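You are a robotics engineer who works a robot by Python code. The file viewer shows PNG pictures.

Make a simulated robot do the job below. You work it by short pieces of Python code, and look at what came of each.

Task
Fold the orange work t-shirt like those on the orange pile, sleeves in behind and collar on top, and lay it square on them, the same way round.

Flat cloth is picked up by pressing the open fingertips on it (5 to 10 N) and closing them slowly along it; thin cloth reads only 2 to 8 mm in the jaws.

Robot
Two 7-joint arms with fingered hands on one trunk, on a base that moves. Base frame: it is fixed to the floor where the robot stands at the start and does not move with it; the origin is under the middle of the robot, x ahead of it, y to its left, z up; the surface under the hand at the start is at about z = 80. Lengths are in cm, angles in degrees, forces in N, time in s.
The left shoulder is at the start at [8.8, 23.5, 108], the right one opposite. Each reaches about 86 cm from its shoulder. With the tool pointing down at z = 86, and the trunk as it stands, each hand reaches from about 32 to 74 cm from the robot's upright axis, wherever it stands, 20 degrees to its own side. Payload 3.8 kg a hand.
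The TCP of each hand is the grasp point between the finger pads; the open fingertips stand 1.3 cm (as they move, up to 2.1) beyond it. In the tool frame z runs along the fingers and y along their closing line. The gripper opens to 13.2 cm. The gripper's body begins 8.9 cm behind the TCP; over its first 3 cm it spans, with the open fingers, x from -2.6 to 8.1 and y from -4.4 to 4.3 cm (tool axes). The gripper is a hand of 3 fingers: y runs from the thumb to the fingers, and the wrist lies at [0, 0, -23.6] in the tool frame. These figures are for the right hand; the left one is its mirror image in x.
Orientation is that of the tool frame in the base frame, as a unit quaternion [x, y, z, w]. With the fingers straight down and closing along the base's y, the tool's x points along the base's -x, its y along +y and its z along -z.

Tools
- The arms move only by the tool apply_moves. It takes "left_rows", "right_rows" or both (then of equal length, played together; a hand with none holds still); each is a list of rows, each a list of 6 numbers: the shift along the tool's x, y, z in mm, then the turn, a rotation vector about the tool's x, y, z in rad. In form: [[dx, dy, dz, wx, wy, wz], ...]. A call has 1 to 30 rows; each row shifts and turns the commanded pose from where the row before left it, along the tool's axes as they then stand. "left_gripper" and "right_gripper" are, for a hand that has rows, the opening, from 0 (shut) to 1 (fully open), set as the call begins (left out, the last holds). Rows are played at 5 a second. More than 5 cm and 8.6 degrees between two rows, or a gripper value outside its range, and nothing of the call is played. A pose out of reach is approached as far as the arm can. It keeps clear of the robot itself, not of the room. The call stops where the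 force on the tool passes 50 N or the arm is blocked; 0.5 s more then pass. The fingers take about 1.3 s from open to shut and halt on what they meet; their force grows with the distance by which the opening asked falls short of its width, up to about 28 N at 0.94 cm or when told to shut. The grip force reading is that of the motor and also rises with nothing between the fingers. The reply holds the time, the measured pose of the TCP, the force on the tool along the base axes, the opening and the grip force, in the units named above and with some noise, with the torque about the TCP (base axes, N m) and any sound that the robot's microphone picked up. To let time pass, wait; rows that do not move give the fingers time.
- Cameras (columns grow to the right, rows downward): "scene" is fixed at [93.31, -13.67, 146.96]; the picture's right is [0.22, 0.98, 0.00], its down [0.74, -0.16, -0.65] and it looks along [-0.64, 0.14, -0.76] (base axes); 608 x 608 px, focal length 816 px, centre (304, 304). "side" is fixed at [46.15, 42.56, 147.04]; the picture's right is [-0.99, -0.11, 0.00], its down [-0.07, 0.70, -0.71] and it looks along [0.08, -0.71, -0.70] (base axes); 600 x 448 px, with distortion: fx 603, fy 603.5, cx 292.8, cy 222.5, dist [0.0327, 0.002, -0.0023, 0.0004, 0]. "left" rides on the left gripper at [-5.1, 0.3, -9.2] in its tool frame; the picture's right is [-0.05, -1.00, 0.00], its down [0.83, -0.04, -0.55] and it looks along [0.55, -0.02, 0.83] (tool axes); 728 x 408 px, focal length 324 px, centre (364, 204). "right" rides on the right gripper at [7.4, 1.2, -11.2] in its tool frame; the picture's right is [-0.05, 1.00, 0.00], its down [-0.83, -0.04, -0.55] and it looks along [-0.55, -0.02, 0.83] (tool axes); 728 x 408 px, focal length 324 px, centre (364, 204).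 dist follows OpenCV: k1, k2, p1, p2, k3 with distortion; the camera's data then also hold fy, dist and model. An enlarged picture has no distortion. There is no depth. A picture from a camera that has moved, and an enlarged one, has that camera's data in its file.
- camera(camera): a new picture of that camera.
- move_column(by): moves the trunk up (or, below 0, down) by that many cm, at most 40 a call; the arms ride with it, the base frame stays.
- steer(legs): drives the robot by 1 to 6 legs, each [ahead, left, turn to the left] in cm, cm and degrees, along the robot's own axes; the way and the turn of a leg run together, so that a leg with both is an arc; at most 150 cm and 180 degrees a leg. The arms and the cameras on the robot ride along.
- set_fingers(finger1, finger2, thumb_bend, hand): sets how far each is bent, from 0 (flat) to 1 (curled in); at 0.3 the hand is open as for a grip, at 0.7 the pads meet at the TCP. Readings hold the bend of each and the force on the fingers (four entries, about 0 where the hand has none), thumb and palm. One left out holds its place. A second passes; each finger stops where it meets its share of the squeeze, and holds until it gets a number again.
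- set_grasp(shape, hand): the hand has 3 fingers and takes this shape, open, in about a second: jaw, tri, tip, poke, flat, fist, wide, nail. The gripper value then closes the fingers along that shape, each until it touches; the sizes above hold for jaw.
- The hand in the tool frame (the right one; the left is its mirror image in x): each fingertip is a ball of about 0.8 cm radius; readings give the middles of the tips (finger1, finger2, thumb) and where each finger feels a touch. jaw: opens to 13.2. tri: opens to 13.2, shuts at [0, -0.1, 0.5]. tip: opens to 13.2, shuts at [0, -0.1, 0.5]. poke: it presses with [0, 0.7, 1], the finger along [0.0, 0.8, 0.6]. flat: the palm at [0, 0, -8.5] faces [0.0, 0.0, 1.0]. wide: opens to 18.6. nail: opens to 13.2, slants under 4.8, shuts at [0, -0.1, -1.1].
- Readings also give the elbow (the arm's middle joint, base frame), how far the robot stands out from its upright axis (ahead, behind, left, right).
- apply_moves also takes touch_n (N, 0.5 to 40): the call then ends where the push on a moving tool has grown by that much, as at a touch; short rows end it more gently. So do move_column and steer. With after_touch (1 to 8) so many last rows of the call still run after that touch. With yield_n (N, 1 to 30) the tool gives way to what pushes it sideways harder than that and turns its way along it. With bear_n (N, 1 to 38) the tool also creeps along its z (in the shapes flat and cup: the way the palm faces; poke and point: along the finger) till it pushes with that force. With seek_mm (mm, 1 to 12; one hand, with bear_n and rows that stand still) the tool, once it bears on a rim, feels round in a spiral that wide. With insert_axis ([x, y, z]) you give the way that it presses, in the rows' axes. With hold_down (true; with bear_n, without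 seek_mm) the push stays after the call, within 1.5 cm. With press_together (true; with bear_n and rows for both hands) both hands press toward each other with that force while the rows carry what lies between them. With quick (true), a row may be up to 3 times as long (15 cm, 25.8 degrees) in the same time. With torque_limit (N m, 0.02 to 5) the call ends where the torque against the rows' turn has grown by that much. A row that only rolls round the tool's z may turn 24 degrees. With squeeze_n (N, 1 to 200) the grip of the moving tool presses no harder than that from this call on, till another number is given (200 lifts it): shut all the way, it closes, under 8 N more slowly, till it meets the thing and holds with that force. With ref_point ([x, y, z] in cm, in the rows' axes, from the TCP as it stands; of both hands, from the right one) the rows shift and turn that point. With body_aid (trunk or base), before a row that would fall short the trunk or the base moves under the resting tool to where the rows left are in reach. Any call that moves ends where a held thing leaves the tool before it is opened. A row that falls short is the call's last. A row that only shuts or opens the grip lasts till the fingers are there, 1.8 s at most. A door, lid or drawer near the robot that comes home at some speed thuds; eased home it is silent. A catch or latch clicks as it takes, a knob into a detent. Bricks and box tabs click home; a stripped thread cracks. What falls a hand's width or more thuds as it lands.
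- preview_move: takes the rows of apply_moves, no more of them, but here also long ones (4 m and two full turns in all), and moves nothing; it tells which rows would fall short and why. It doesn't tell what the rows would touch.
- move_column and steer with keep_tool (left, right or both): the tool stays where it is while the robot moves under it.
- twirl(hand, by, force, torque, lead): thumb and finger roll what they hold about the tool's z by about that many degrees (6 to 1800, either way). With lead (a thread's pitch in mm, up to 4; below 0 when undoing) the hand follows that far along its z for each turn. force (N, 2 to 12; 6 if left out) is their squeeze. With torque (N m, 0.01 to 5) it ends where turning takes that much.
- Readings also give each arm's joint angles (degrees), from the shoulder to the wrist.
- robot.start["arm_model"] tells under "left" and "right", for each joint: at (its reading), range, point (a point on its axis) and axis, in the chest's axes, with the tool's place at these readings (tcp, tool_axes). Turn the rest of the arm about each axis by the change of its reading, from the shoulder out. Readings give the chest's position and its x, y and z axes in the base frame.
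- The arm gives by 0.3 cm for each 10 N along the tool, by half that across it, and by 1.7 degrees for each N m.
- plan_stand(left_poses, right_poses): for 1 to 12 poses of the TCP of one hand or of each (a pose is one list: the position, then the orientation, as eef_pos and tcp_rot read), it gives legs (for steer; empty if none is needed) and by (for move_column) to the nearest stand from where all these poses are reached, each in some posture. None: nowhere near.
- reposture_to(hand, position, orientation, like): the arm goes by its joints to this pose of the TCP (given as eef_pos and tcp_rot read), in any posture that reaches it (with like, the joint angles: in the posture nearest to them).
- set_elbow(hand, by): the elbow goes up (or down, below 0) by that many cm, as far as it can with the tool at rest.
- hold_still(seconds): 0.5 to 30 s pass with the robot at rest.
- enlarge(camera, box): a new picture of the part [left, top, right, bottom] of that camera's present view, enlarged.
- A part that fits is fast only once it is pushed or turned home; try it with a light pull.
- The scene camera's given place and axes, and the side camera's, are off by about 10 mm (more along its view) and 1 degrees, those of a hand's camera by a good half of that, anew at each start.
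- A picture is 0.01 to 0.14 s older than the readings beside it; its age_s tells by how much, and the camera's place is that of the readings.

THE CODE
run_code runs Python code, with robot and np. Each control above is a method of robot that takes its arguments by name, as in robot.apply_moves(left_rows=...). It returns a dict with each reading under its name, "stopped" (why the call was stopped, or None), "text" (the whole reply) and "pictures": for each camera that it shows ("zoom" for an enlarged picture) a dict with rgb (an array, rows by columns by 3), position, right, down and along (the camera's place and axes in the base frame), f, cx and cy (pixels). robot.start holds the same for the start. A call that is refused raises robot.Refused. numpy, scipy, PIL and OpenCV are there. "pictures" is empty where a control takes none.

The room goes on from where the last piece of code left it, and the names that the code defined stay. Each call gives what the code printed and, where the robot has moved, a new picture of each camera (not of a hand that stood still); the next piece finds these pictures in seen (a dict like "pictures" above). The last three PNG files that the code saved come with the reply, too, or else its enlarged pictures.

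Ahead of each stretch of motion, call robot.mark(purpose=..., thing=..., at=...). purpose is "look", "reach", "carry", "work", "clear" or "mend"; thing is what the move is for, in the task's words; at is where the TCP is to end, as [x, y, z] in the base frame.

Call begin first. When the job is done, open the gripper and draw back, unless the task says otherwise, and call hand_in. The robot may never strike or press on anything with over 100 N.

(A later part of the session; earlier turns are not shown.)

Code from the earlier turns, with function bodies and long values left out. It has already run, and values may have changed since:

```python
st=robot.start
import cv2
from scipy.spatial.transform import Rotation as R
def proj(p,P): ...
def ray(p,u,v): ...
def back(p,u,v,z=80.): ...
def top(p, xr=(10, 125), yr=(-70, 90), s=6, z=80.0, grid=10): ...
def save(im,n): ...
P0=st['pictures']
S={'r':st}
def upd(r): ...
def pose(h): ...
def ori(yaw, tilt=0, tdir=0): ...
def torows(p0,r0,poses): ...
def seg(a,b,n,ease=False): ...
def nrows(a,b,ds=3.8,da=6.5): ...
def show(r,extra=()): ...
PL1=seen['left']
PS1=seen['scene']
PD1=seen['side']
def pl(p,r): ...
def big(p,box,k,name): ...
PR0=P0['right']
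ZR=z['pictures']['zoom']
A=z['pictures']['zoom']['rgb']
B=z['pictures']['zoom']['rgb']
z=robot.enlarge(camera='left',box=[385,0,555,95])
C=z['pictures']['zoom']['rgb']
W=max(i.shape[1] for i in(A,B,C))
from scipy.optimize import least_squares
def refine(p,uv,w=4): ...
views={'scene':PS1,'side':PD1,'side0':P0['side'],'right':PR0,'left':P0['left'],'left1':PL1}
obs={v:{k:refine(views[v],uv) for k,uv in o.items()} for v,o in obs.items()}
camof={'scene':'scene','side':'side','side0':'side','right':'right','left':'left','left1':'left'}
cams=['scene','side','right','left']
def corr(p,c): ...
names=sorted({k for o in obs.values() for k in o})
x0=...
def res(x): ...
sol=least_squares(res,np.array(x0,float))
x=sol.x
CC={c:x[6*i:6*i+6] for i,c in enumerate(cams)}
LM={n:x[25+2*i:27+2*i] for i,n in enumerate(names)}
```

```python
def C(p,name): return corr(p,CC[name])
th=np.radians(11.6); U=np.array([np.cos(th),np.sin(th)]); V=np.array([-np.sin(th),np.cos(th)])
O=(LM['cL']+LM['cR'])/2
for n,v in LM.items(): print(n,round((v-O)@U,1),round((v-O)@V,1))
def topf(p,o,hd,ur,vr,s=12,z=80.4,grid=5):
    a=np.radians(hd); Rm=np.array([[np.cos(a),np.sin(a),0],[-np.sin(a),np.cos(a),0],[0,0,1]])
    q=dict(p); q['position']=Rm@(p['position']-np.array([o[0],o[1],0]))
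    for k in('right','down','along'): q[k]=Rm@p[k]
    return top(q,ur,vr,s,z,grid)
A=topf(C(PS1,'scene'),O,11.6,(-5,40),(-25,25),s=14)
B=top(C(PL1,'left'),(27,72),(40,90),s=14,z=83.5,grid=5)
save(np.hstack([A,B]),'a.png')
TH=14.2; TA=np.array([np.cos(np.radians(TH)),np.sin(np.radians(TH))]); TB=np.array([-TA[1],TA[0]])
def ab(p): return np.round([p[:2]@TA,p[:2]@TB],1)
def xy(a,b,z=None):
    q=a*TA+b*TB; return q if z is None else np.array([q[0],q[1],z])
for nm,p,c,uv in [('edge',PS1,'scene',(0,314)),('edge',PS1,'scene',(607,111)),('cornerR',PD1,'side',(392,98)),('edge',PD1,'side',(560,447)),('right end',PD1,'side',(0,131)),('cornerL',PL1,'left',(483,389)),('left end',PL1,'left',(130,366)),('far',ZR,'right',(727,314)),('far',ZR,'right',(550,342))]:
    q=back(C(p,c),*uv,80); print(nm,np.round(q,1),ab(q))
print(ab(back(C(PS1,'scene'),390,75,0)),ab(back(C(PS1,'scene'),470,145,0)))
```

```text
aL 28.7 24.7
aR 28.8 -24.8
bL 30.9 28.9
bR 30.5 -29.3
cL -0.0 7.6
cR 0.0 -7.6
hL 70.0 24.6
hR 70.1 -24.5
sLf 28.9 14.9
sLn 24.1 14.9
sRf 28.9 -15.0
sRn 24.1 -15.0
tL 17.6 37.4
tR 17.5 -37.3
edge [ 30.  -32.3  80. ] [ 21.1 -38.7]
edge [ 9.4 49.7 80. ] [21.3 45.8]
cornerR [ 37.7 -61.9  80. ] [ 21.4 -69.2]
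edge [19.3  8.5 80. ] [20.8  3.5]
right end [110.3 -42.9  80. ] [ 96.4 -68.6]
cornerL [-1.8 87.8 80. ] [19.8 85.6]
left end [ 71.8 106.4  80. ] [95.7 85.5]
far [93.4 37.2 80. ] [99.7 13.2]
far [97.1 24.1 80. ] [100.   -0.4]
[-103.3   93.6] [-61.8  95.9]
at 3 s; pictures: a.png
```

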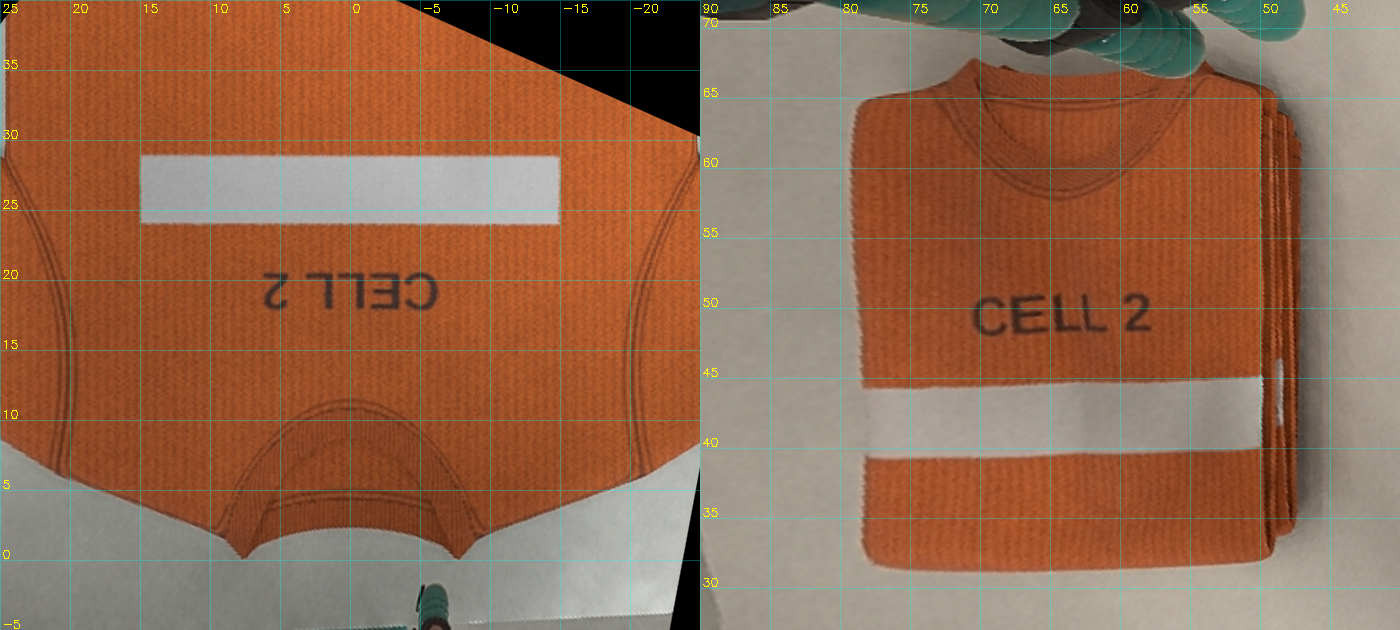

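```python
def uv2(u,v,z): q=O+u*U+v*V; return np.array([q[0],q[1],z])
PSH=uv2(5.8,14.2,81.3); PHEM=uv2(67.5,14.2,81.3); print(PSH,PHEM,ab(PSH),ab(PHEM))
for t in [10,15,20,25,30,35,45]:
    r=robot.plan_stand(left_poses=[pl(PHEM,ori(11.6,t,11.6))]); 
    r2=robot.plan_stand(left_poses=[pl(PHEM,ori(11.6,t,11.6))],right_poses=[pl(PSH,ori(11.6))])
    print(t,r['legs'],r['by'],'|',r2['legs'],r2['by'])
for du in [10,15,20]:
    r2=robot.plan_stand(left_poses=[pl(uv2(67.5-du,14.2,81.3),ori(11.6,5,11.6))],right_poses=[pl(uv2(5.8-du,14.2,81.3),ori(11.6))])
    print(du,r2['legs'],r2['by'])
# own arm model
AM=st['arm_model']
def fk(h,q,full=False):
    m=AM[h]; Rt=R.identity(); t=np.zeros(3); pts=[]
    for i in range(7):
        p=np.array(m['point'][i]); ax=np.array(m['axis'][i]); ax=ax/np.linalg.norm(ax)
        pts.append(Rt.apply(p)+t)
        Ri=R.from_rotvec(ax*np.radians(q[i]-m['at'][i])); t=Rt.apply(p-Ri.apply(p))+t; Rt=Rt*Ri
    pos=Rt.apply(m['tcp'])+t; rot=Rt*R.from_matrix(np.array(m['tool_axes']).T)
    return (pos,rot,np.array(pts)) if full else (pos,rot)
CP=np.array(st['chest position']); CR=R.from_matrix(np.array(st['chest axes']).T)
for h in('left','right'):
    p,r_,pts=fk(h,S['r'][h+'_joint angles'],True); print(h,CR.apply(p)+CP,S['r'][h+'_eef_pos'],np.round(CR.apply(pts)+CP,1).tolist())
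print(S['r']['text'])
```

```text
[32.18522329  6.20662907 81.3       ] [92.62501619 18.61313681 81.3       ] [32.7 -1.9] [94.4 -4.7]
10 [[7.5, 0.0, 0.0], [0.0, 0.0, -60.0]] 0.0 | None None
15 [[7.5, 0.0, 0.0], [0.0, 0.0, -60.0]] 0.0 | None None
20 [[7.5, 0.0, 0.0], [0.0, 0.0, -60.0]] 0.0 | [[7.5, 0.0, 0.0], [0.0, 0.0, -30.0]] 0.0
25 [[7.5, 0.0, 0.0], [0.0, 0.0, -60.0]] 0.0 | [[7.5, 0.0, 0.0], [0.0, 0.0, -30.0]] 0.0
30 [[7.5, 0.0, 0.0], [0.0, 0.0, -60.0]] 0.0 | [[7.5, 0.0, 0.0], [0.0, 0.0, -30.0]] 0.0
35 [[15.0, -15.0, 0.0], [0.0, 0.0, -15.0]] 0.0 | [[7.5, 0.0, 0.0], [0.0, 0.0, -30.0]] 0.0
45 [[15.0, -15.0, 0.0], [0.0, 0.0, -15.0]] 0.0 | [[7.5, 0.0, 0.0], [0.0, 0.0, -30.0]] 0.0
10 [[0.0, 15.0, 0.0], [0.0, 0.0, -60.0]] 0.0
15 [[0.0, 22.5, 0.0], [0.0, 0.0, -60.0]] 0.0
20 [[0.0, 22.5, 0.0], [0.0, 0.0, -60.0]] 0.0
left [ 49.94706159  32.98385726 108.13004009] [49.93, 33.01, 107.98] [[5.9, 17.4, 106.5], [8.7, 23.3, 108.6], [13.6, 31.2, 111.7], [26.9, 47.7, 119.8], [35.3, 44.6, 124.2], [50.0, 33.0, 131.8], [50.0, 33.0, 126.3]]
right [ 45.27259782 -22.62202453  99.83918281] [45.27, -22.64, 99.68] [[5.9, -17.4, 106.5], [8.7, -23.6, 107.7], [15.1, -30.9, 108.1], [31.8, -46.1, 110.5], [37.8, -39.6, 115.0], [45.2, -22.7, 123.5], [45.2, -22.7, 118.0]]
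time: 2.7
left_eef_pos: [49.93, 33.01, 107.98]
left_tcp_rot: [0.574, 0.819, -0.002, -0.002]
left_force: [0.0, -0.3, -0.6]
left_wrist_torque: [0.07, 0.02, -0.16]
left_width: 13.18
left_gripper_force: 0.0
left_shape: jaw
left_bend: [0.3, 0.3, 0.3]
left_finger forces: [0.0, 0.0, 0.0, 0.0, 0.0, 0.1]
left_fingertips: [[-1.22, 7.36, 0.5], [1.12, 7.39, 0.47], [0.02, -7.55, 0.44]]
left_joint angles: [128.4, 84.4, -70.9, 89.3, -70.5, 112.0, -121.8]
left_elbow: [26.89, 47.71, 119.7]
right_eef_pos: [45.27, -22.64, 99.68]
right_tcp_rot: [-0.001, 1.0, 0.003, 0.002]
right_force: [-0.1, -0.2, -0.4]
right_wrist_torque: [0.02, -0.02, 0.0]
right_width: 13.18
right_gripper_force: 0.1
right_shape: jaw
right_bend: [0.3, 0.3, 0.3]
right_finger forces: [0.1, 0.0, 0.1, 0.1, 0.1, 0.0]
right_fingertips: [[1.25, 7.44, 0.49], [-1.19, 7.44, 0.59], [-0.01, -7.5, 0.36]]
right_joint angles: [99.7, 72.1, -38.8, 111.7, -76.6, 114.3, 156.2]
right_elbow: [31.81, -46.11, 110.29]
left joints allow a turn about the tool's z of: [50.0, -300.0]
trunk travel left (down, up): [-37.5, 10.7]
robot x, y, heading: [0.14, -0.17, 0.1]
stands out: [58.0, 28.0, 54.0, 54.0]
chest position: [4.11, 0.01, 107.35]
chest axes: [[0.8923, 0.0, -0.4515], [0.0, 1.0, 0.0], [0.4515, 0.0, 0.8923]]
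at 3 s; pictures: scene, side
```

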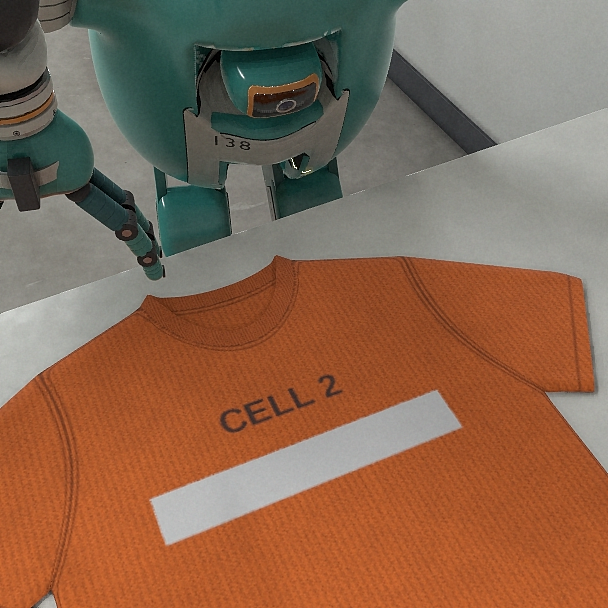

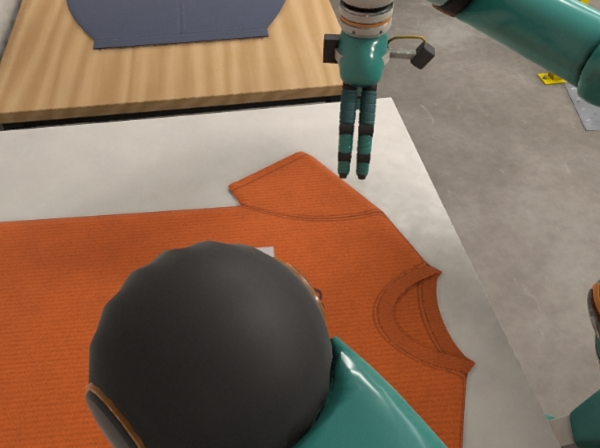

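```python
def stand(): return np.array(S['r']['robot x, y, heading'],float)
def tostand(p,r,s_hyp,s_now=None):
    s_now=stand() if s_now is None else s_now
    d=R.from_euler('z',s_now[2]-s_hyp[2],degrees=True)
    return d.apply(np.asarray(p,float)-[s_hyp[0],s_hyp[1],0])+[s_now[0],s_now[1],0], d*r
def prev(s_hyp,L=None,Rr=None):
    kw={}
    for h,w in(('left',L),('right',Rr)):
        if w: kw[h+'_rows']=torows(*pose(h),[tostand(p,r,s_hyp) for p,r in w])
    return robot.preview_move(**kw)
def up(pr,dz): return (pr[0]+np.array([0,0,dz]),pr[1])
for b0,hd in [(8,-45),(14,-45),(14,-60),(20,-60),(20,-45),(26,-60)]:
    s=list(xy(7.5,b0))+[hd]
    for t in [10,20,25,30,35,40]:
        Lp=(PHEM,ori(11.6,t,11.6)); Rp=(PSH,ori(11.6))
        r=prev(s,[up(Lp,8),Lp],[up(Rp,8),Rp])
        ok='every row' in r['text']
        if ok or t==40: print(b0,hd,t,r['text'][:400].replace('\n',' | ')); break
print({k:v for k,v in r.items() if k!='pictures'})
```

```text
8 -45 10 every row is in reach | left fingertips at the last pose, as now bent (base frame): [[50.0, 73.2, 81.0], [48.7, 71.2, 80.6], [61.9, 64.0, 81.0]] | right fingertips at the last pose, as now bent (base frame): [[14.7, 19.5, 80.8], [16.0, 21.6, 80.8], [27.8, 12.4, 80.9]]
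14 -45 20 every row is in reach | left fingertips at the last pose, as now bent (base frame): [[55.2, 70.1, 81.3], [54.0, 68.2, 80.4], [67.1, 61.0, 81.0]] | right fingertips at the last pose, as now bent (base frame): [[19.8, 16.5, 80.8], [21.2, 18.5, 80.8], [33.0, 9.3, 80.9]]
14 -60 10 every row is in reach | left fingertips at the last pose, as now bent (base frame): [[35.1, 81.9, 81.0], [34.4, 79.7, 80.6], [48.9, 76.1, 80.9]] | right fingertips at the last pose, as now bent (base frame): [[14.9, 21.0, 80.8], [15.6, 23.3, 80.8], [29.4, 17.5, 80.9]]
20 -60 10 every row is in reach | left fingertips at the last pose, as now bent (base frame): [[40.9, 80.3, 81.0], [40.2, 78.1, 80.6], [54.7, 74.5, 80.9]] | right fingertips at the last pose, as now bent (base frame): [[20.6, 19.4, 80.8], [21.4, 21.7, 80.8], [35.2, 15.8, 80.9]]
20 -45 20 every row is in reach | left fingertips at the last pose, as now bent (base frame): [[60.4, 67.1, 81.3], [59.2, 65.2, 80.5], [72.2, 57.9, 81.0]] | right fingertips at the last pose, as now bent (base frame): [[25.0, 13.4, 80.8], [26.3, 15.4, 80.8], [38.1, 6.2, 80.9]]
26 -60 20 every row is in reach | left fingertips at the last pose, as now bent (base frame): [[46.7, 78.7, 81.2], [46.0, 76.6, 80.4], [60.5, 72.9, 81.0]] | right fingertips at the last pose, as now bent (base frame): [[26.4, 17.8, 80.8], [27.2, 20.0, 80.8], [40.9, 14.2, 80.9]]
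{'stopped': None, 'text': 'every row is in reach\nleft fingertips at the last pose, as now bent (base frame): [[46.7, 78.7, 81.2], [46.0, 76.6, 80.4], [60.5, 72.9, 81.0]]\nright fingertips at the last pose, as now bent (base frame): [[26.4, 17.8, 80.8], [27.2, 20.0, 80.8], [40.9, 14.2, 80.9]]', 'every row is in reach': '', 'left fingertips at the last pose, as now bent (base frame)': [[46.7, 78.7, 81.2], [46.0, 76.6, 80.4], [60.5, 72.9, 81.0]], 'right fingertips at the last pose, as now bent (base frame)': [[26.4, 17.8, 80.8], [27.2, 20.0, 80.8], [40.9, 14.2, 80.9]]}
at 3 s; pictures: scene, side
```

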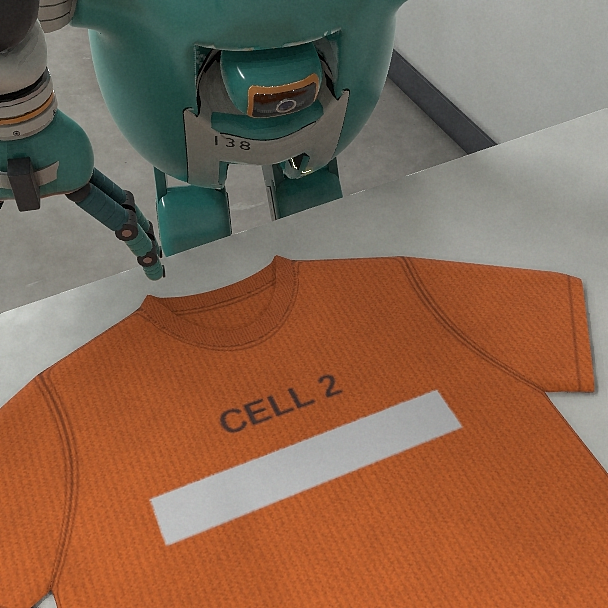

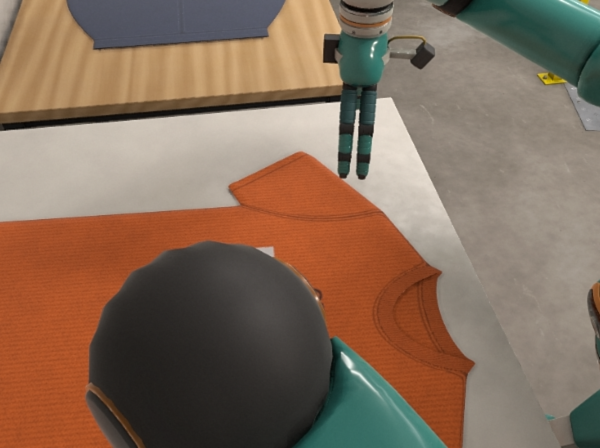

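```python
def leg(to):
    s=stand(); d=R.from_euler('z',-s[2],degrees=True).apply([to[0]-s[0],to[1]-s[1],0])[:2]; t=np.radians(to[2]-s[2])
    if abs(t)>1e-3:
        Vm=np.array([[np.sin(t),-(1-np.cos(t))],[1-np.cos(t),np.sin(t)]])/t; d=np.linalg.solve(Vm,d)
    return [float(d[0]),float(d[1]),float(np.degrees(t))]
PSH=uv2(6.6,14.2,81.3); PHEM=uv2(67.3,14.2,81.3)
S1=list(xy(7.0,17))+[-58]
Lp=(PHEM,ori(11.6,15,11.6)); Rp=(PSH,ori(11.6))
print(prev(S1,[up(Lp,10),Lp,up(Lp,-1.5)],[up(Rp,10),Rp,up(Rp,-1.5)])['text'][:200])
print(S1,leg(S1))
robot.mark(purpose='reach',thing='orange work t-shirt',at=[float(v) for v in PHEM])
r=upd(robot.steer(legs=[leg(S1)])); show(r,['robot x, y, heading','stands out','chest position']); print(r['text'][:300])
```

```text
every row is in reach
left fingertips at the last pose, as now bent (base frame): [[40.9, 80.1, 79.6], [40.1, 77.9, 79.0], [54.5, 73.8, 79.4]]
right fingertips at the last pose, as now bent (base fram
[np.float64(2.6158918893263285), np.float64(18.197722649368977), -58] [-7.021296993359521, 18.033761177245523, -58.1]
time 5.6
stopped None
left_eef_pos [56.96, -7.04, 107.99]
left_force [-0.2, 0.0, -0.4]
left_width 13.18
left_gripper_force 0.0
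left_joint angles [128.4, 84.3, -70.9, 89.2, -70.6, 112.1, -121.7]
right_eef_pos [7.01, -32.02, 99.75]
right_force [-0.2, 0.0, 0.1]
right_width 13.18
right_gripper_force 0.0
right_joint angles [99.7, 72.2, -38.7, 111.7, -76.6, 114.2, 156.2]
robot x, y, heading [2.06, 18.43, -58.6]
stands out [58.0, 28.0, 54.0, 54.0]
chest position [4.9, 14.93, 107.35]
time: 5.6
left_eef_pos: [56.96, -7.04, 107.99]
left_tcp_rot: [0.901, 0.434, 0.0, -0.003]
left_force: [-0.2, 0.0, -0.4]
left_wrist_torque: [0.03, -0.04, -0.16]
left_width: 13.18
left_gripper_force: 0.0
left_shape: jaw
left_bend: [0.3, 0.3, 0.3]
left_finger forces: [0.0, 0.0, 0.1, 0.1, 0.1, 0.0]
left_
at 6 s; pictures: scene, right, left, side
```

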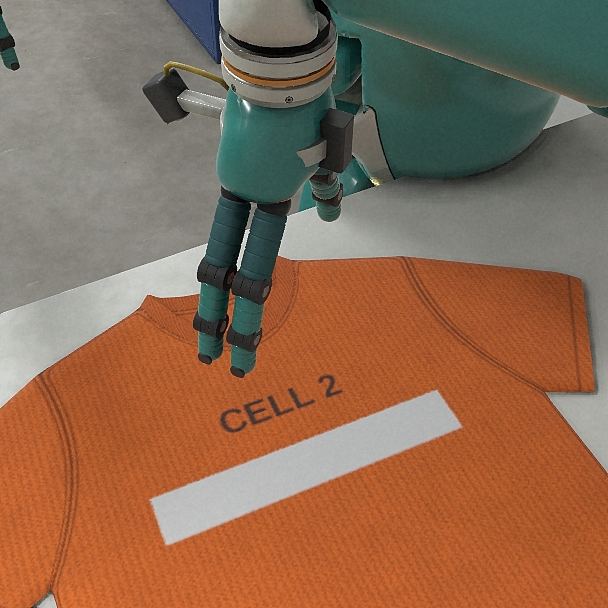

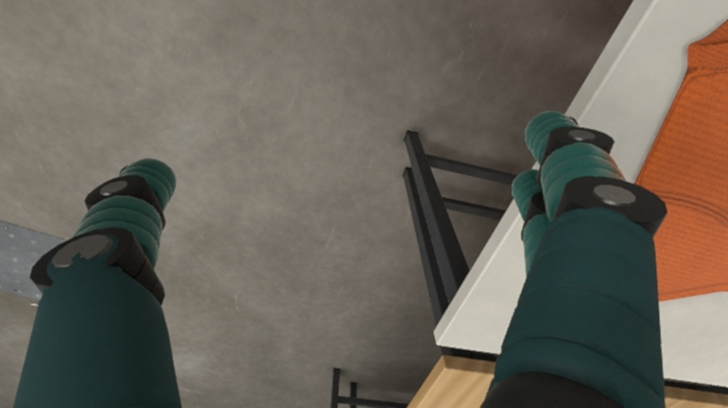

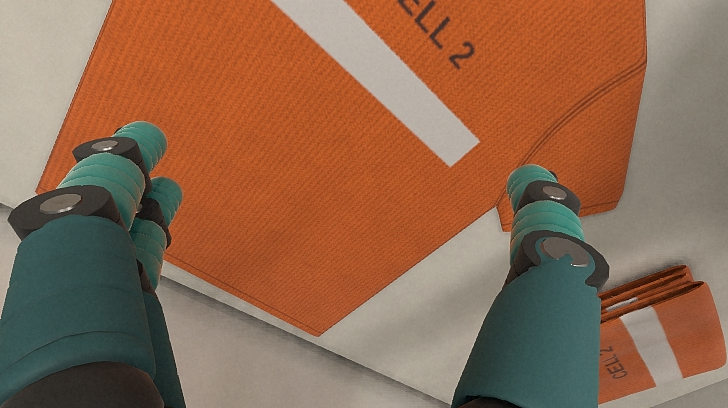

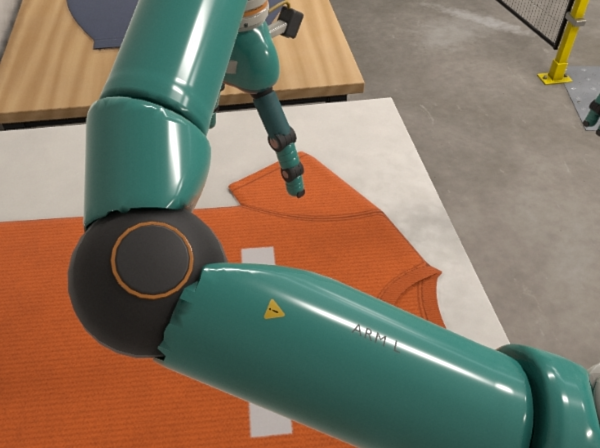

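```python
PL2=seen['left']; q=C(PL2,'left')
for n,uv in dict(hL=(318,337),hR=(36,191),sLf=(450,167),sLn=(480,142),bL=(502,232),aL=(496,206)).items():
    uv=refine(PL2,uv); print(n,np.round(back(q,*uv,80.4)[:2],1),np.round(LM[n],1))
save(top(q,(20,105),(-30,90),s=8,z=80.4),'a.png')
def smooth(wps,ds=3.8,da=7.5,n=None,ease=True):
    # flowing path through the waypoints (pos,rot): cubic spline in position, piecewise slerp
    from scipy.interpolate import PchipInterpolator,CubicSpline
    P=np.array([w[0] for w in wps],float); rs=[w[1] for w in wps]
    c=[max(np.linalg.norm(P[i+1]-P[i])/ds,np.degrees((rs[i].inv()*rs[i+1]).magnitude())/da,.3) for i in range(len(P)-1)]
    T=np.r_[0,np.cumsum(c)]; sp=PchipInterpolator(T,P)
    N=n or int(np.ceil(T[-1]*(1.12 if ease else 1)))
    out=[]
    for k in range(1,N+1):
        t=k/N
        if ease: t=.8*t+.2*(3*t*t-2*t**3)
        t*=T[-1]; i=min(np.searchsorted(T,t,side='right')-1,len(c)-1); f=(t-T[i])/c[i]
        out.append((sp(t),rs[i]*R.from_rotvec((rs[i].inv()*rs[i+1]).as_rotvec()*f)))
    return out
def plan2(L=None,Rr=None,ds=3.8,da=7.5,ease=True,n=None):
    W={h:[pose(h)]+list(w) for h,w in(('left',L),('right',Rr)) if w}
    n=n or max(len(smooth(w,ds,da,ease=ease)) for w in W.values())
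    while True:
        kw={h+'_rows':torows(*w[0],smooth(w,ds,da,n,ease)) for h,w in W.items()}
        A=np.vstack(list(kw.values()))
        if np.linalg.norm(A[:,:3],axis=1).max()<49 and np.degrees(np.linalg.norm(A[:,3:],axis=1).max())<8.5: return kw
        n+=1
kw=plan2([up(Lp,7)],[(np.array([24,-8,96.]),ori(-15)),up(Rp,7)])
print(len(kw['left_rows']),robot.preview_move(**kw)['text'])
```

```text
hL [93.2 28.7] [93.  29.3]
hR [102.7 -19.4] [102.9 -18.7]
sLf [55.1 11. ] [54.7 11.5]
sLn [50.3 10.1] [50.  10.6]
bL [53.8 25.5] [53.8 25.7]
aL [52.7 20.5] [52.5 21.1]
21 every row is in reach
left fingertips at the last pose, as now bent (base frame): [[92.2, 26.1, 88.2], [89.9, 25.6, 87.6], [94.0, 11.2, 88.0]]
right fingertips at the last pose, as now bent (base frame): [[30.3, 13.4, 87.8], [32.6, 13.9, 87.8], [34.5, -1.0, 87.9]]
at 6 s; pictures: scene, side, a.png
```

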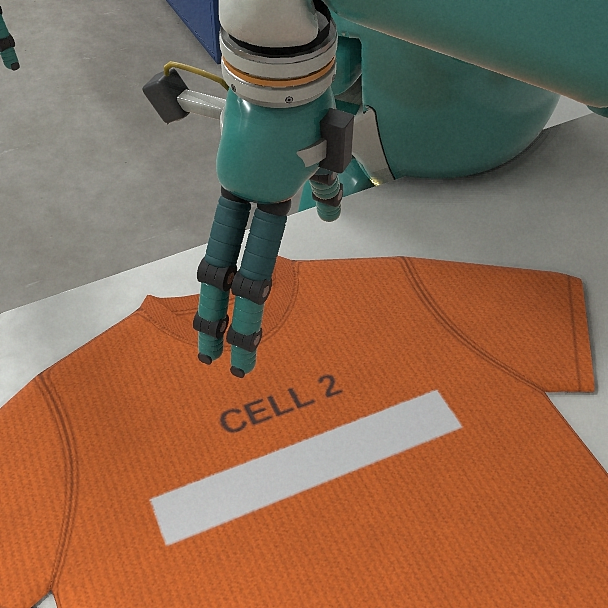

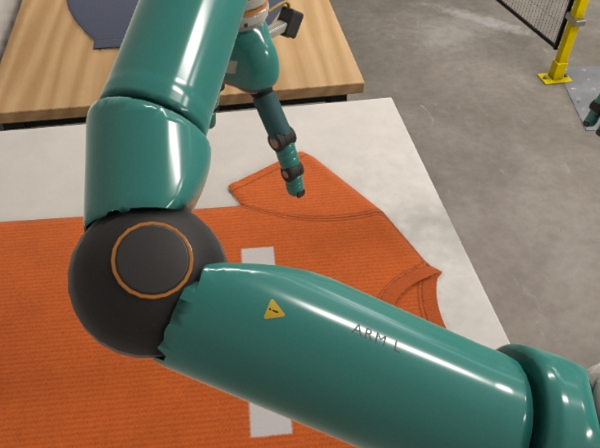

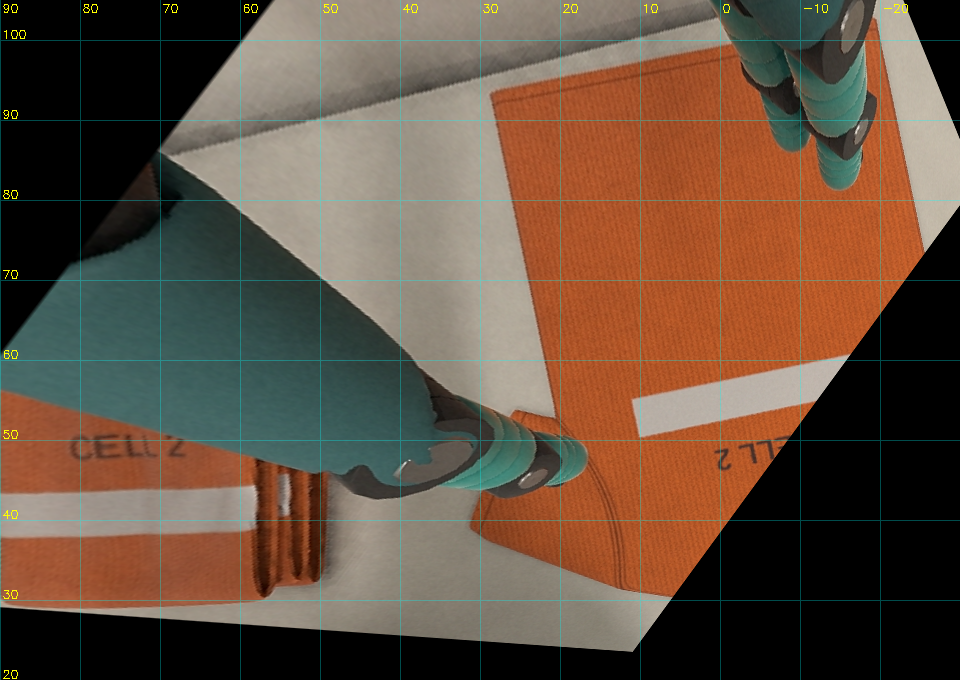

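```python
PHEM=PHEM+np.array([.1,-.4,0]); PSH=PSH+np.array([.1,-.3,0])
Lp=(PHEM,ori(11.6,15,11.6)); Rp=(PSH,ori(11.6))
kw=plan2([up(Lp,4.5)],[(np.array([24,-8,95.]),ori(-15)),up(Rp,4.5)])
print(robot.preview_move(**kw)['text'][:100])
robot.mark(purpose='reach',thing='orange work t-shirt',at=[float(v) for v in PHEM])
r=upd(robot.apply_moves(left_gripper=.4,right_gripper=.4,**kw)); show(r,['left_fingertips','right_fingertips','left_bend','left_tcp_rot','right_tcp_rot','left_elbow','right_elbow','chest position'])
```

```text
every row is in reach
left fingertips at the last pose, as now bent (base frame): [[92.3, 25.7, 85.7
time 10.2
stopped None
left_eef_pos [92.54, 18.24, 85.85]
left_force [0.1, 0.0, 0.5]
left_width 5.2
left_gripper_force 0.0
left_joint angles [96.0, 96.5, -91.8, 45.4, -73.4, 68.7, -48.8]
right_eef_pos [33.08, 6.14, 85.81]
right_force [-1.6, -0.2, -0.4]
right_width 5.27
right_gripper_force 0.1
right_joint angles [125.9, 4.1, -75.8, 94.7, -86.0, 87.4, 136.7]
left_fingertips [[-1.22, 3.47, 0.45], [1.15, 3.39, 0.43], [0.05, -3.55, 0.33]]
right_fingertips [[1.21, 3.37, 0.53], [-1.22, 3.37, 0.45], [0.0, -3.49, 0.36]]
left_bend [0.54, 0.54, 0.54]
left_tcp_rot [-0.099, 0.987, 0.013, 0.129]
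right_tcp_rot [-0.105, 0.995, -0.001, -0.002]
left_elbow [58.99, 28.2, 112.5]
right_elbow [15.21, -17.71, 110.78]
chest position [4.87, 14.92, 107.47]
at 10 s; pictures: scene, right, left, side
```

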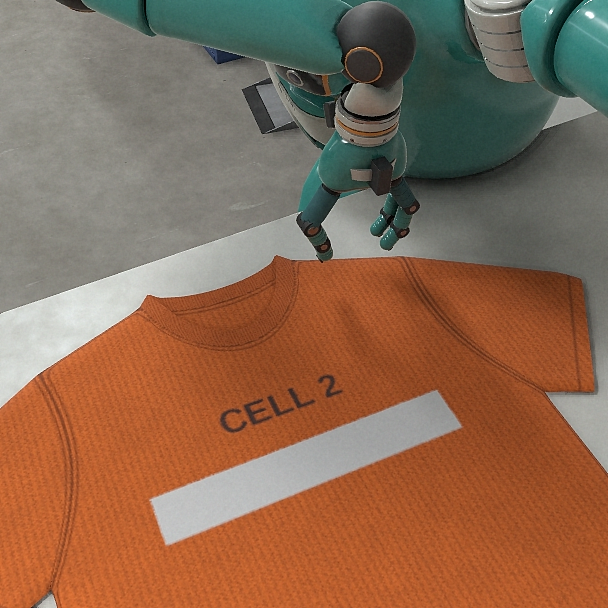

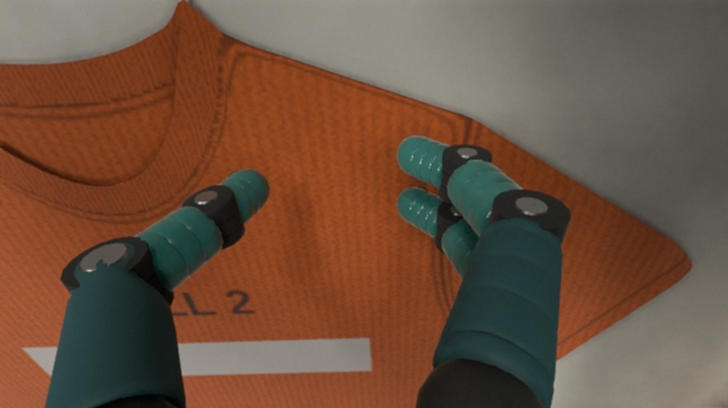

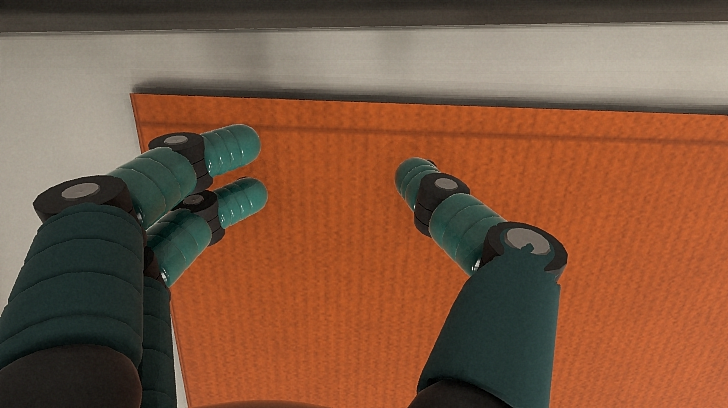

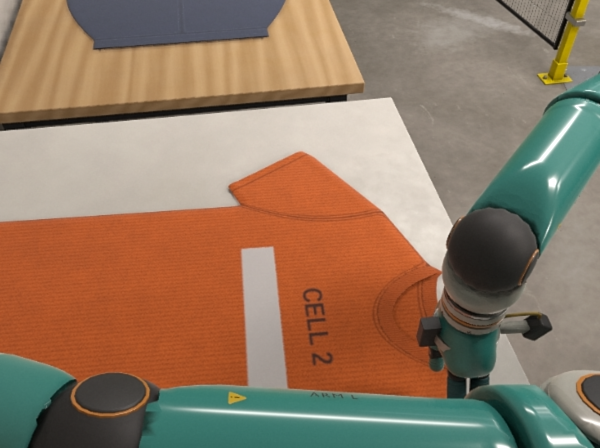

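```python
def suv(p): d=np.asarray(p)[:2]-O; return np.round([d@U,d@V],2)
ql=C(seen['left'],'left'); qr=C(seen['right'],'right')
for z in(80.,80.5,81):
    print(z,'hL',suv(back(ql,131,93.5,z)),'hem',suv(back(ql,727,114,z)),'side',suv(back(ql,185,405,z)),'| cL',suv(back(qr,184,0,z)),'seam',suv(back(qr,471,118,z)),'sLn',suv(back(qr,370,338,z)),'sLf',suv(back(qr,372,371,z)),'sRn',suv(back(qr,22,347,z)),'tL',suv(back(qr,692,264,z)))
print(suv(pose('left')[0]),suv(pose('right')[0]))
save(np.hstack([topf(ql,O,11.6,(55,77),(0,30),s=20),topf(qr,O,11.6,(-2,20),(0,30),s=20)]),'a.png')
```

```text
80.0 hL [70.3  24.94] hem [70.42 -7.39] side [48.49 25.16] | cL [-0.14  7.92] seam [ 5.77 21.36] sLn [24.72 15.35] sLf [29.81 15.37] sRn [ 24.64 -15.19] tL [17.12 38.56]
80.5 hL [70.31 24.61] hem [70.42 -6.82] side [49.1  24.82] | cL [-0.13  8.15] seam [ 5.6 21.2] sLn [23.99 15.36] sLf [28.93 15.38] sRn [ 23.92 -14.27] tL [16.61 37.89]
81 hL [70.32 24.29] hem [70.43 -6.26] side [49.71 24.49] | cL [-0.13  8.39] seam [ 5.43 21.03] sLn [23.26 15.38] sLf [28.05 15.4 ] sRn [ 23.19 -13.36] tL [16.1  37.22]
[67.34 13.85] [ 6.66 13.95]
at 10 s; pictures: a.png
```

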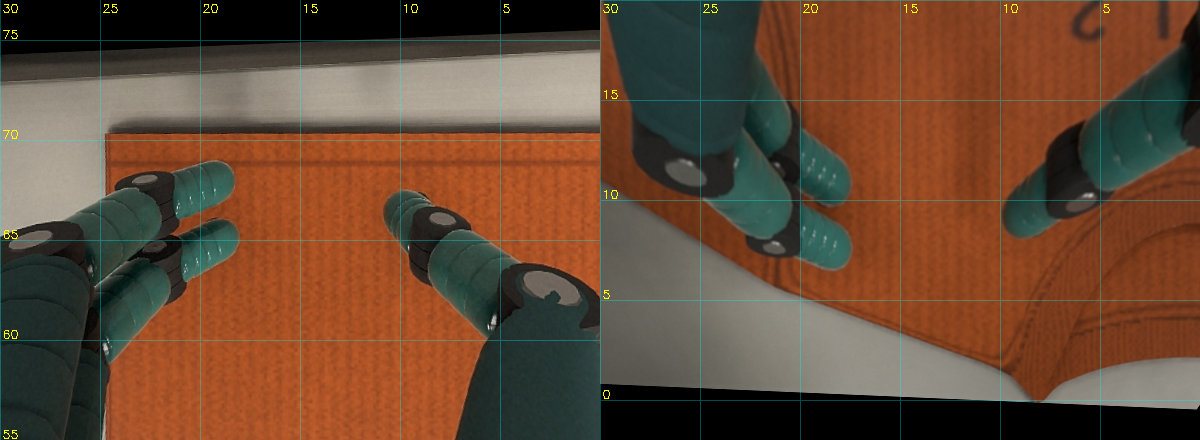

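```python
Lq=(uv2(67.5,14.3,82.4),ori(11.6,9,11.6)); Rq=(uv2(6.3,14.7,82.4),ori(11.6))
kw=plan2([Lq],[Rq],ds=1.5,da=3)
print(robot.preview_move(**kw)['text'][:60])
robot.mark(purpose='reach',thing='orange work t-shirt',at=[float(v) for v in uv2(67.5,14.3,81.3)])
r=upd(robot.apply_moves(**kw)); show(r)
Z=lambda n:[[0,0,0,0,0,0]]*n
r=upd(robot.apply_moves(left_rows=Z(7),right_rows=Z(7),bear_n=7)); print(r['text'])
```

```text
every row is in reach
left fingertips at the last pose, as n
time 11.5
stopped None
left_eef_pos [92.62, 18.69, 82.37]
left_force [0.4, 0.2, 0.2]
left_width 5.2
left_gripper_force 0.0
left_joint angles [89.6, 86.7, -90.0, 26.0, -63.9, 73.4, -60.4]
right_eef_pos [32.55, 6.81, 82.41]
right_force [-1.5, -0.4, -0.6]
right_width 5.27
right_gripper_force 0.0
right_joint angles [123.0, 3.1, -79.3, 96.5, -89.7, 84.1, 139.4]
time: 13.1
left_eef_pos: [92.68, 18.81, 81.67]
left_tcp_rot: [-0.103, 0.991, 0.01, 0.081]
left_force: [0.8, 0.0, 5.9]
left_mean force: [0.14, 0.25, 2.86]
left_wrist_torque: [0.1, 0.13, 0.13]
left_width: 5.17
left_gripper_force: 0.0
left_shape: jaw
left_bend: [0.54, 0.55, 0.54]
left_finger forces: [0.0, 0.1, 0.0, 0.0, 0.0, 0.0]
left_fingertips: [[-1.22, 3.47, 0.45], [1.15, 3.26, 0.47], [0.05, -3.55, 0.33]]
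left_joint angles: [88.4, 85.1, -89.6, 23.4, -63.3, 73.2, -61.6]
left_elbow: [59.81, 23.41, 107.91]
right_eef_pos: [32.54, 6.88, 81.41]
right_tcp_rot: [-0.099, 0.995, 0.006, 0.006]
right_force: [-1.2, -0.7, 8.1]
right_mean force: [-1.29, -0.4, 3.14]
right_wrist_torque: [0.25, -0.19, -0.05]
right_width: 5.22
right_gripper_force: 0.1
right_shape: jaw
right_bend: [0.54, 0.55, 0.54]
right_finger forces: [0.1, 0.1, 0.0, 0.1, 0.0, 0.1]
right_fingertips: [[1.21, 3.37, 0.53], [-1.22, 3.37, 0.45], [0.0, -3.49, 0.36]]
right_joint angles: [121.9, 2.9, -80.2, 96.3, -90.7, 83.1, 139.2]
right_elbow: [15.2, -17.7, 108.18]
left joints allow a turn about the tool's z of: [110.0, -230.0]
right joints allow a turn about the tool's z of: [30.0, -310.0]
trunk travel left (down, up): [-37.4, 10.7]
robot x, y, heading: [2.04, 18.43, -58.5]
stands out: [54.0, 28.0, 84.0, 32.0]
chest position: [4.76, 14.93, 107.46]
chest axes: [[0.4666, -0.7617, -0.4495], [0.8529, 0.522, 0.0006], [0.2342, -0.3837, 0.8933]]
at 13 s; pictures: scene, right, left, side
```

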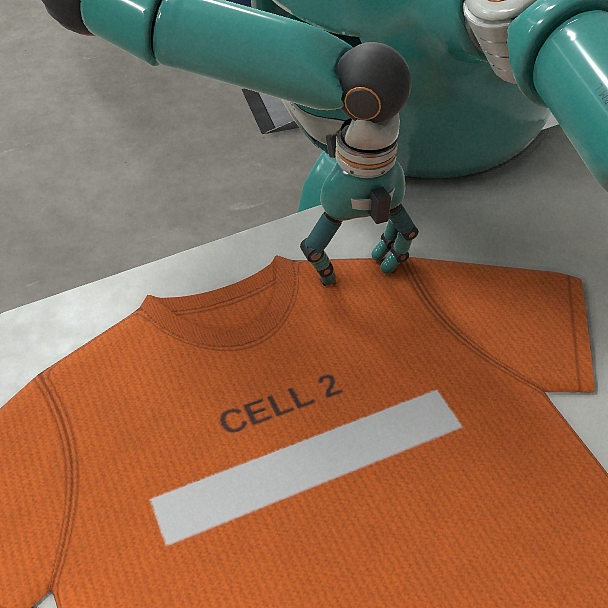

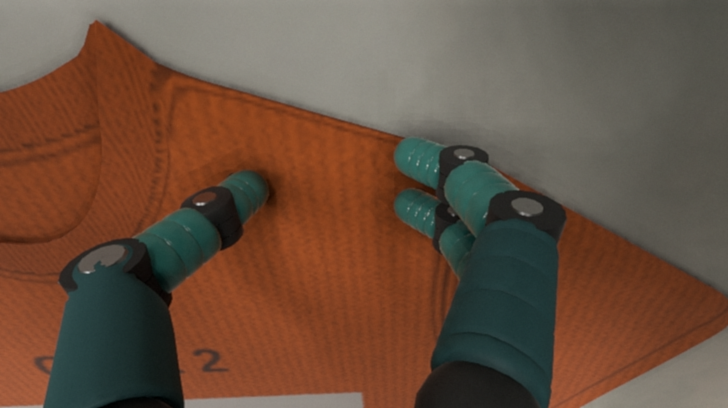

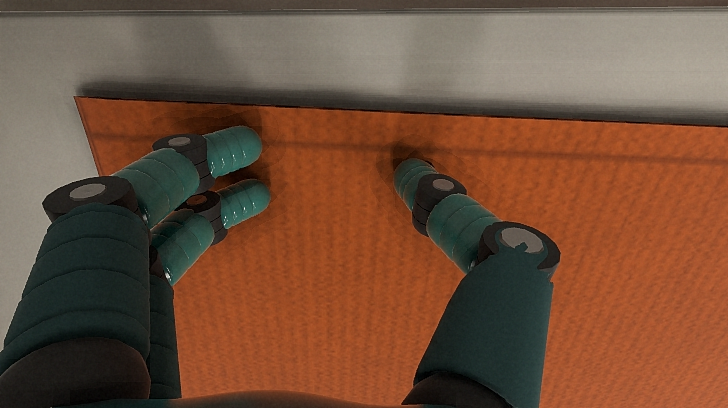

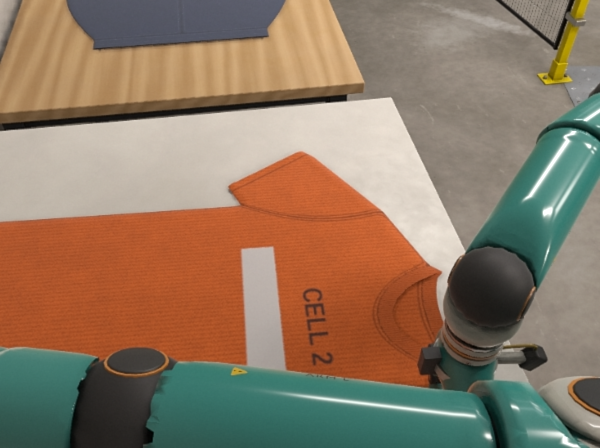

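```python
robot.mark(purpose='reach',thing='orange work t-shirt',at=[92.7,18.8,81.5])
r=upd(robot.apply_moves(left_rows=[[0,0,0,-.028,0,0]]*2+Z(2),right_rows=[[0,0,0,-.016,0,0]]*2+Z(2),bear_n=8))
show(r,['left_wrist_torque','right_wrist_torque'])
r=upd(robot.apply_moves(left_rows=Z(12),right_rows=Z(12),bear_n=8,left_gripper=0,right_gripper=0,squeeze_n=7.5))
show(r,['left_wrist_torque','right_wrist_torque','left_fingertips','right_fingertips','left_finger forces','right_finger forces']); print(r['text'][-600:])
```

```text
time 14.3
stopped None
left_eef_pos [92.67, 18.66, 81.62]
left_force [0.1, 0.1, 7.5]
left_width 5.27
left_gripper_force 0.0
left_joint angles [89.3, 78.9, -90.2, 12.3, -64.2, 76.9, -65.3]
right_eef_pos [32.55, 6.81, 81.43]
right_force [-1.1, -1.2, 7.4]
right_width 5.24
right_gripper_force 0.1
right_joint angles [121.1, 3.5, -79.8, 95.9, -90.0, 82.8, 138.0]
left_wrist_torque [-0.28, 0.1, 0.12]
right_wrist_torque [0.05, -0.22, -0.06]
time 17.2
stopped None
left_eef_pos [92.65, 18.7, 81.67]
left_force [-0.4, 0.1, 6.7]
left_width 0.0
left_gripper_force 7.5
left_joint angles [89.5, 78.7, -90.4, 11.9, -64.5, 77.2, -65.4]
right_eef_pos [32.55, 6.92, 81.49]
right_force [-0.9, 0.5, 6.3]
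right_width 0.23
right_gripper_force 6.6
right_joint angles [121.2, 3.4, -79.7, 95.9, -89.9, 82.8, 138.1]
left_wrist_torque [-0.14, 0.07, 0.13]
right_wrist_torque [0.06, -0.24, -0.04]
left_fingertips [[-1.2, 0.36, 0.64], [1.23, 0.68, 0.49], [0.03, -1.28, 0.33]]
right_fingertips [[1.15, 0.79, 0.6], [-1.16, 0.58, 0.5], [-0.02, -1.55, 0.5]]
left_finger forces [0.0, 0.0, 0.0, 0.1, 0.1, 0.0]
right_finger forces [0.0, 0.0, 0.1, 0.0, 0.1, 0.0]
rces: [0.0, 0.0, 0.1, 0.0, 0.1, 0.0]
right_fingertips: [[1.15, 0.79, 0.6], [-1.16, 0.58, 0.5], [-0.02, -1.55, 0.5]]
right_joint angles: [121.2, 3.4, -79.7, 95.9, -89.9, 82.8, 138.1]
right_elbow: [14.99, -18.01, 107.89]
left joints allow a turn about the tool's z of: [110.0, -240.0]
right joints allow a turn about the tool's z of: [30.0, -310.0]
trunk travel left (down, up): [-37.4, 10.7]
robot x, y, heading: [2.04, 18.43, -58.5]
stands out: [52.0, 28.0, 83.0, 32.0]
chest position: [4.75, 14.93, 107.45]
chest axes: [[0.4666, -0.7617, -0.4495], [0.8529, 0.522, 0.0007], [0.2341, -0.3838, 0.8933]]
at 17 s; pictures: scene, right, left, side
```

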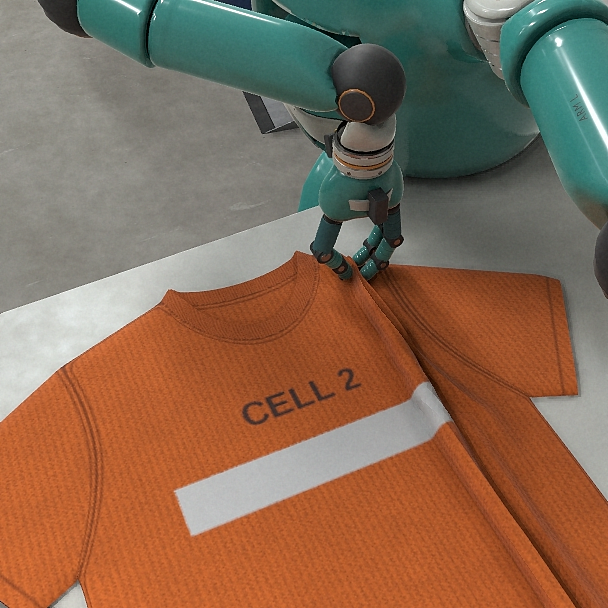

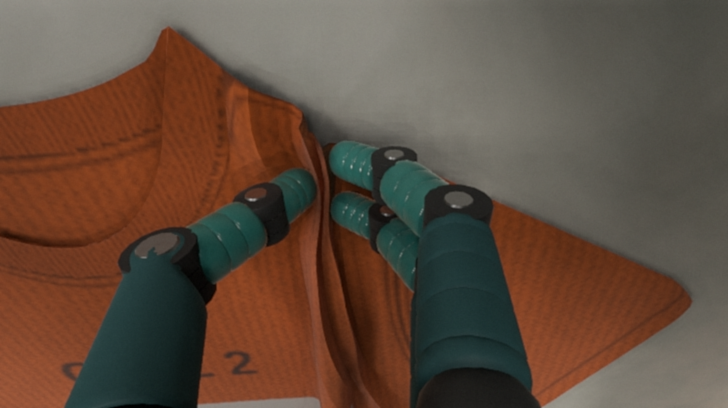

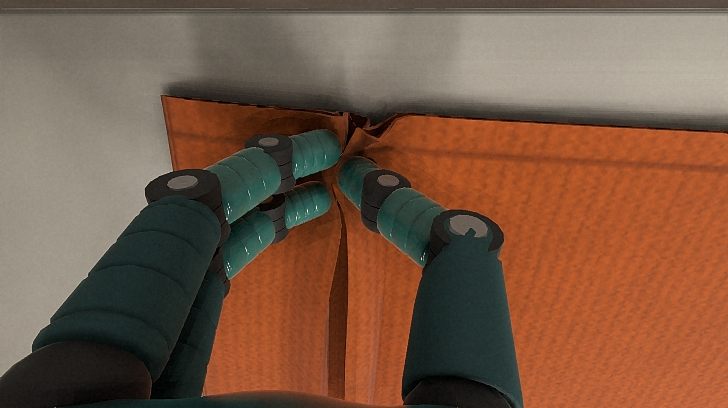

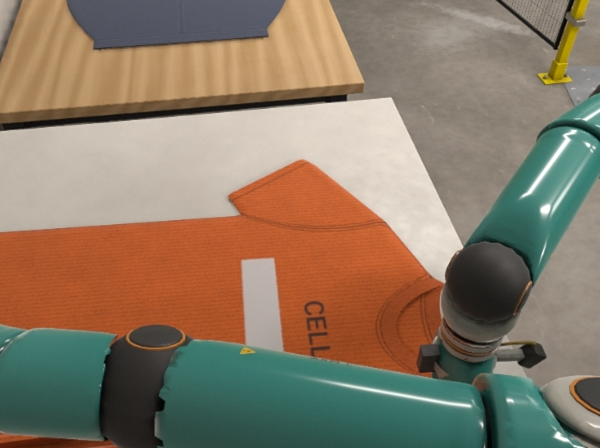

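```python
def zoom(cam,box,name=None):
    z=robot.enlarge(camera=cam,box=box)['pictures']['zoom']
    if name: save(z['rgb'],name)
    return z
zoom('left',[280,90,440,200],'z1.png'); zoom('right',[220,80,420,260],'z2.png'); zoom('scene',[290,220,480,440],'z3.png');
```

```text
at 17 s; pictures: z1.png, z2.png, z3.png
```

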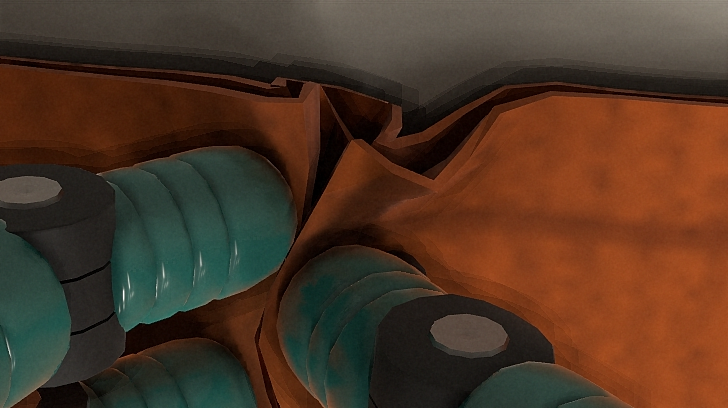

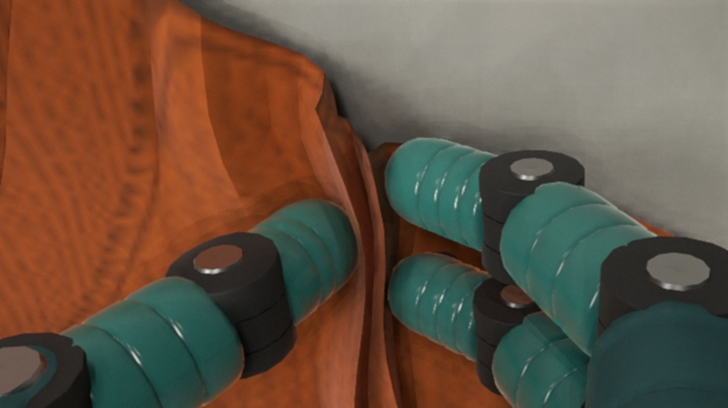

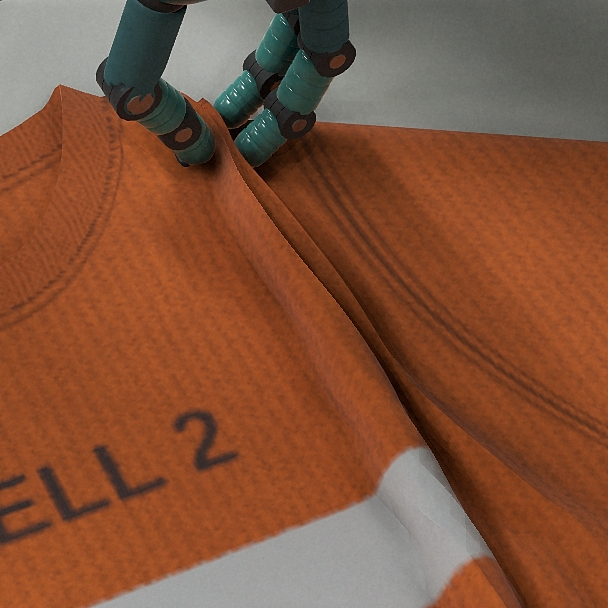

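```python
r=upd(robot.apply_moves(left_rows=Z(3),right_rows=Z(3),left_gripper=0,right_gripper=0,squeeze_n=22)); show(r)
pl_,rl_=pose('left'); pr_,rr_=pose('right')
sh=np.r_[-1.5*V-0.5*U,7]
Lq=(pl_+sh,ori(11.6,14,11.6)); Rq=(pr_+sh,ori(11.6))
kw=plan2([Lq],[Rq],ds=1.3,da=3)
robot.mark(purpose='work',thing='orange work t-shirt',at=[float(v) for v in Lq[0]])
r=upd(robot.apply_moves(**kw)); show(r,['left_fingertips','right_fingertips'])
zoom('left',[230,60,490,260],'z1.png');
```

```text
time 18.0
stopped None
left_eef_pos [92.63, 18.74, 81.67]
left_force [-1.0, 0.1, 6.7]
left_width 0.0
left_gripper_force 21.6
left_joint angles [89.8, 79.4, -91.8, 13.4, -63.4, 76.8, -64.7]
right_eef_pos [32.52, 6.87, 81.39]
right_force [-0.9, 0.1, 5.7]
right_width 0.32
right_gripper_force 21.8
right_joint angles [121.1, 3.4, -79.8, 95.9, -90.0, 82.8, 138.1]
time 19.9
stopped None
left_eef_pos [92.52, 17.1, 88.38]
left_force [-0.7, -0.1, 0.3]
left_width 0.0
left_gripper_force 21.7
left_joint angles [100.8, 94.7, -91.5, 41.6, -76.0, 74.1, -49.8]
right_eef_pos [32.39, 5.24, 88.19]
right_force [-0.1, -0.2, -0.9]
right_width 0.32
right_gripper_force 22.2
right_joint angles [127.6, 6.7, -73.4, 96.7, -83.7, 89.3, 137.3]
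left_fingertips [[-1.2, 0.16, 0.48], [1.25, 0.36, 0.4], [0.02, -0.85, 0.25]]
right_fingertips [[1.19, 0.56, 0.48], [-1.19, 0.56, 0.44], [-0.02, -1.32, 0.37]]
at 20 s; pictures: scene, right, left, side, z1.png
```

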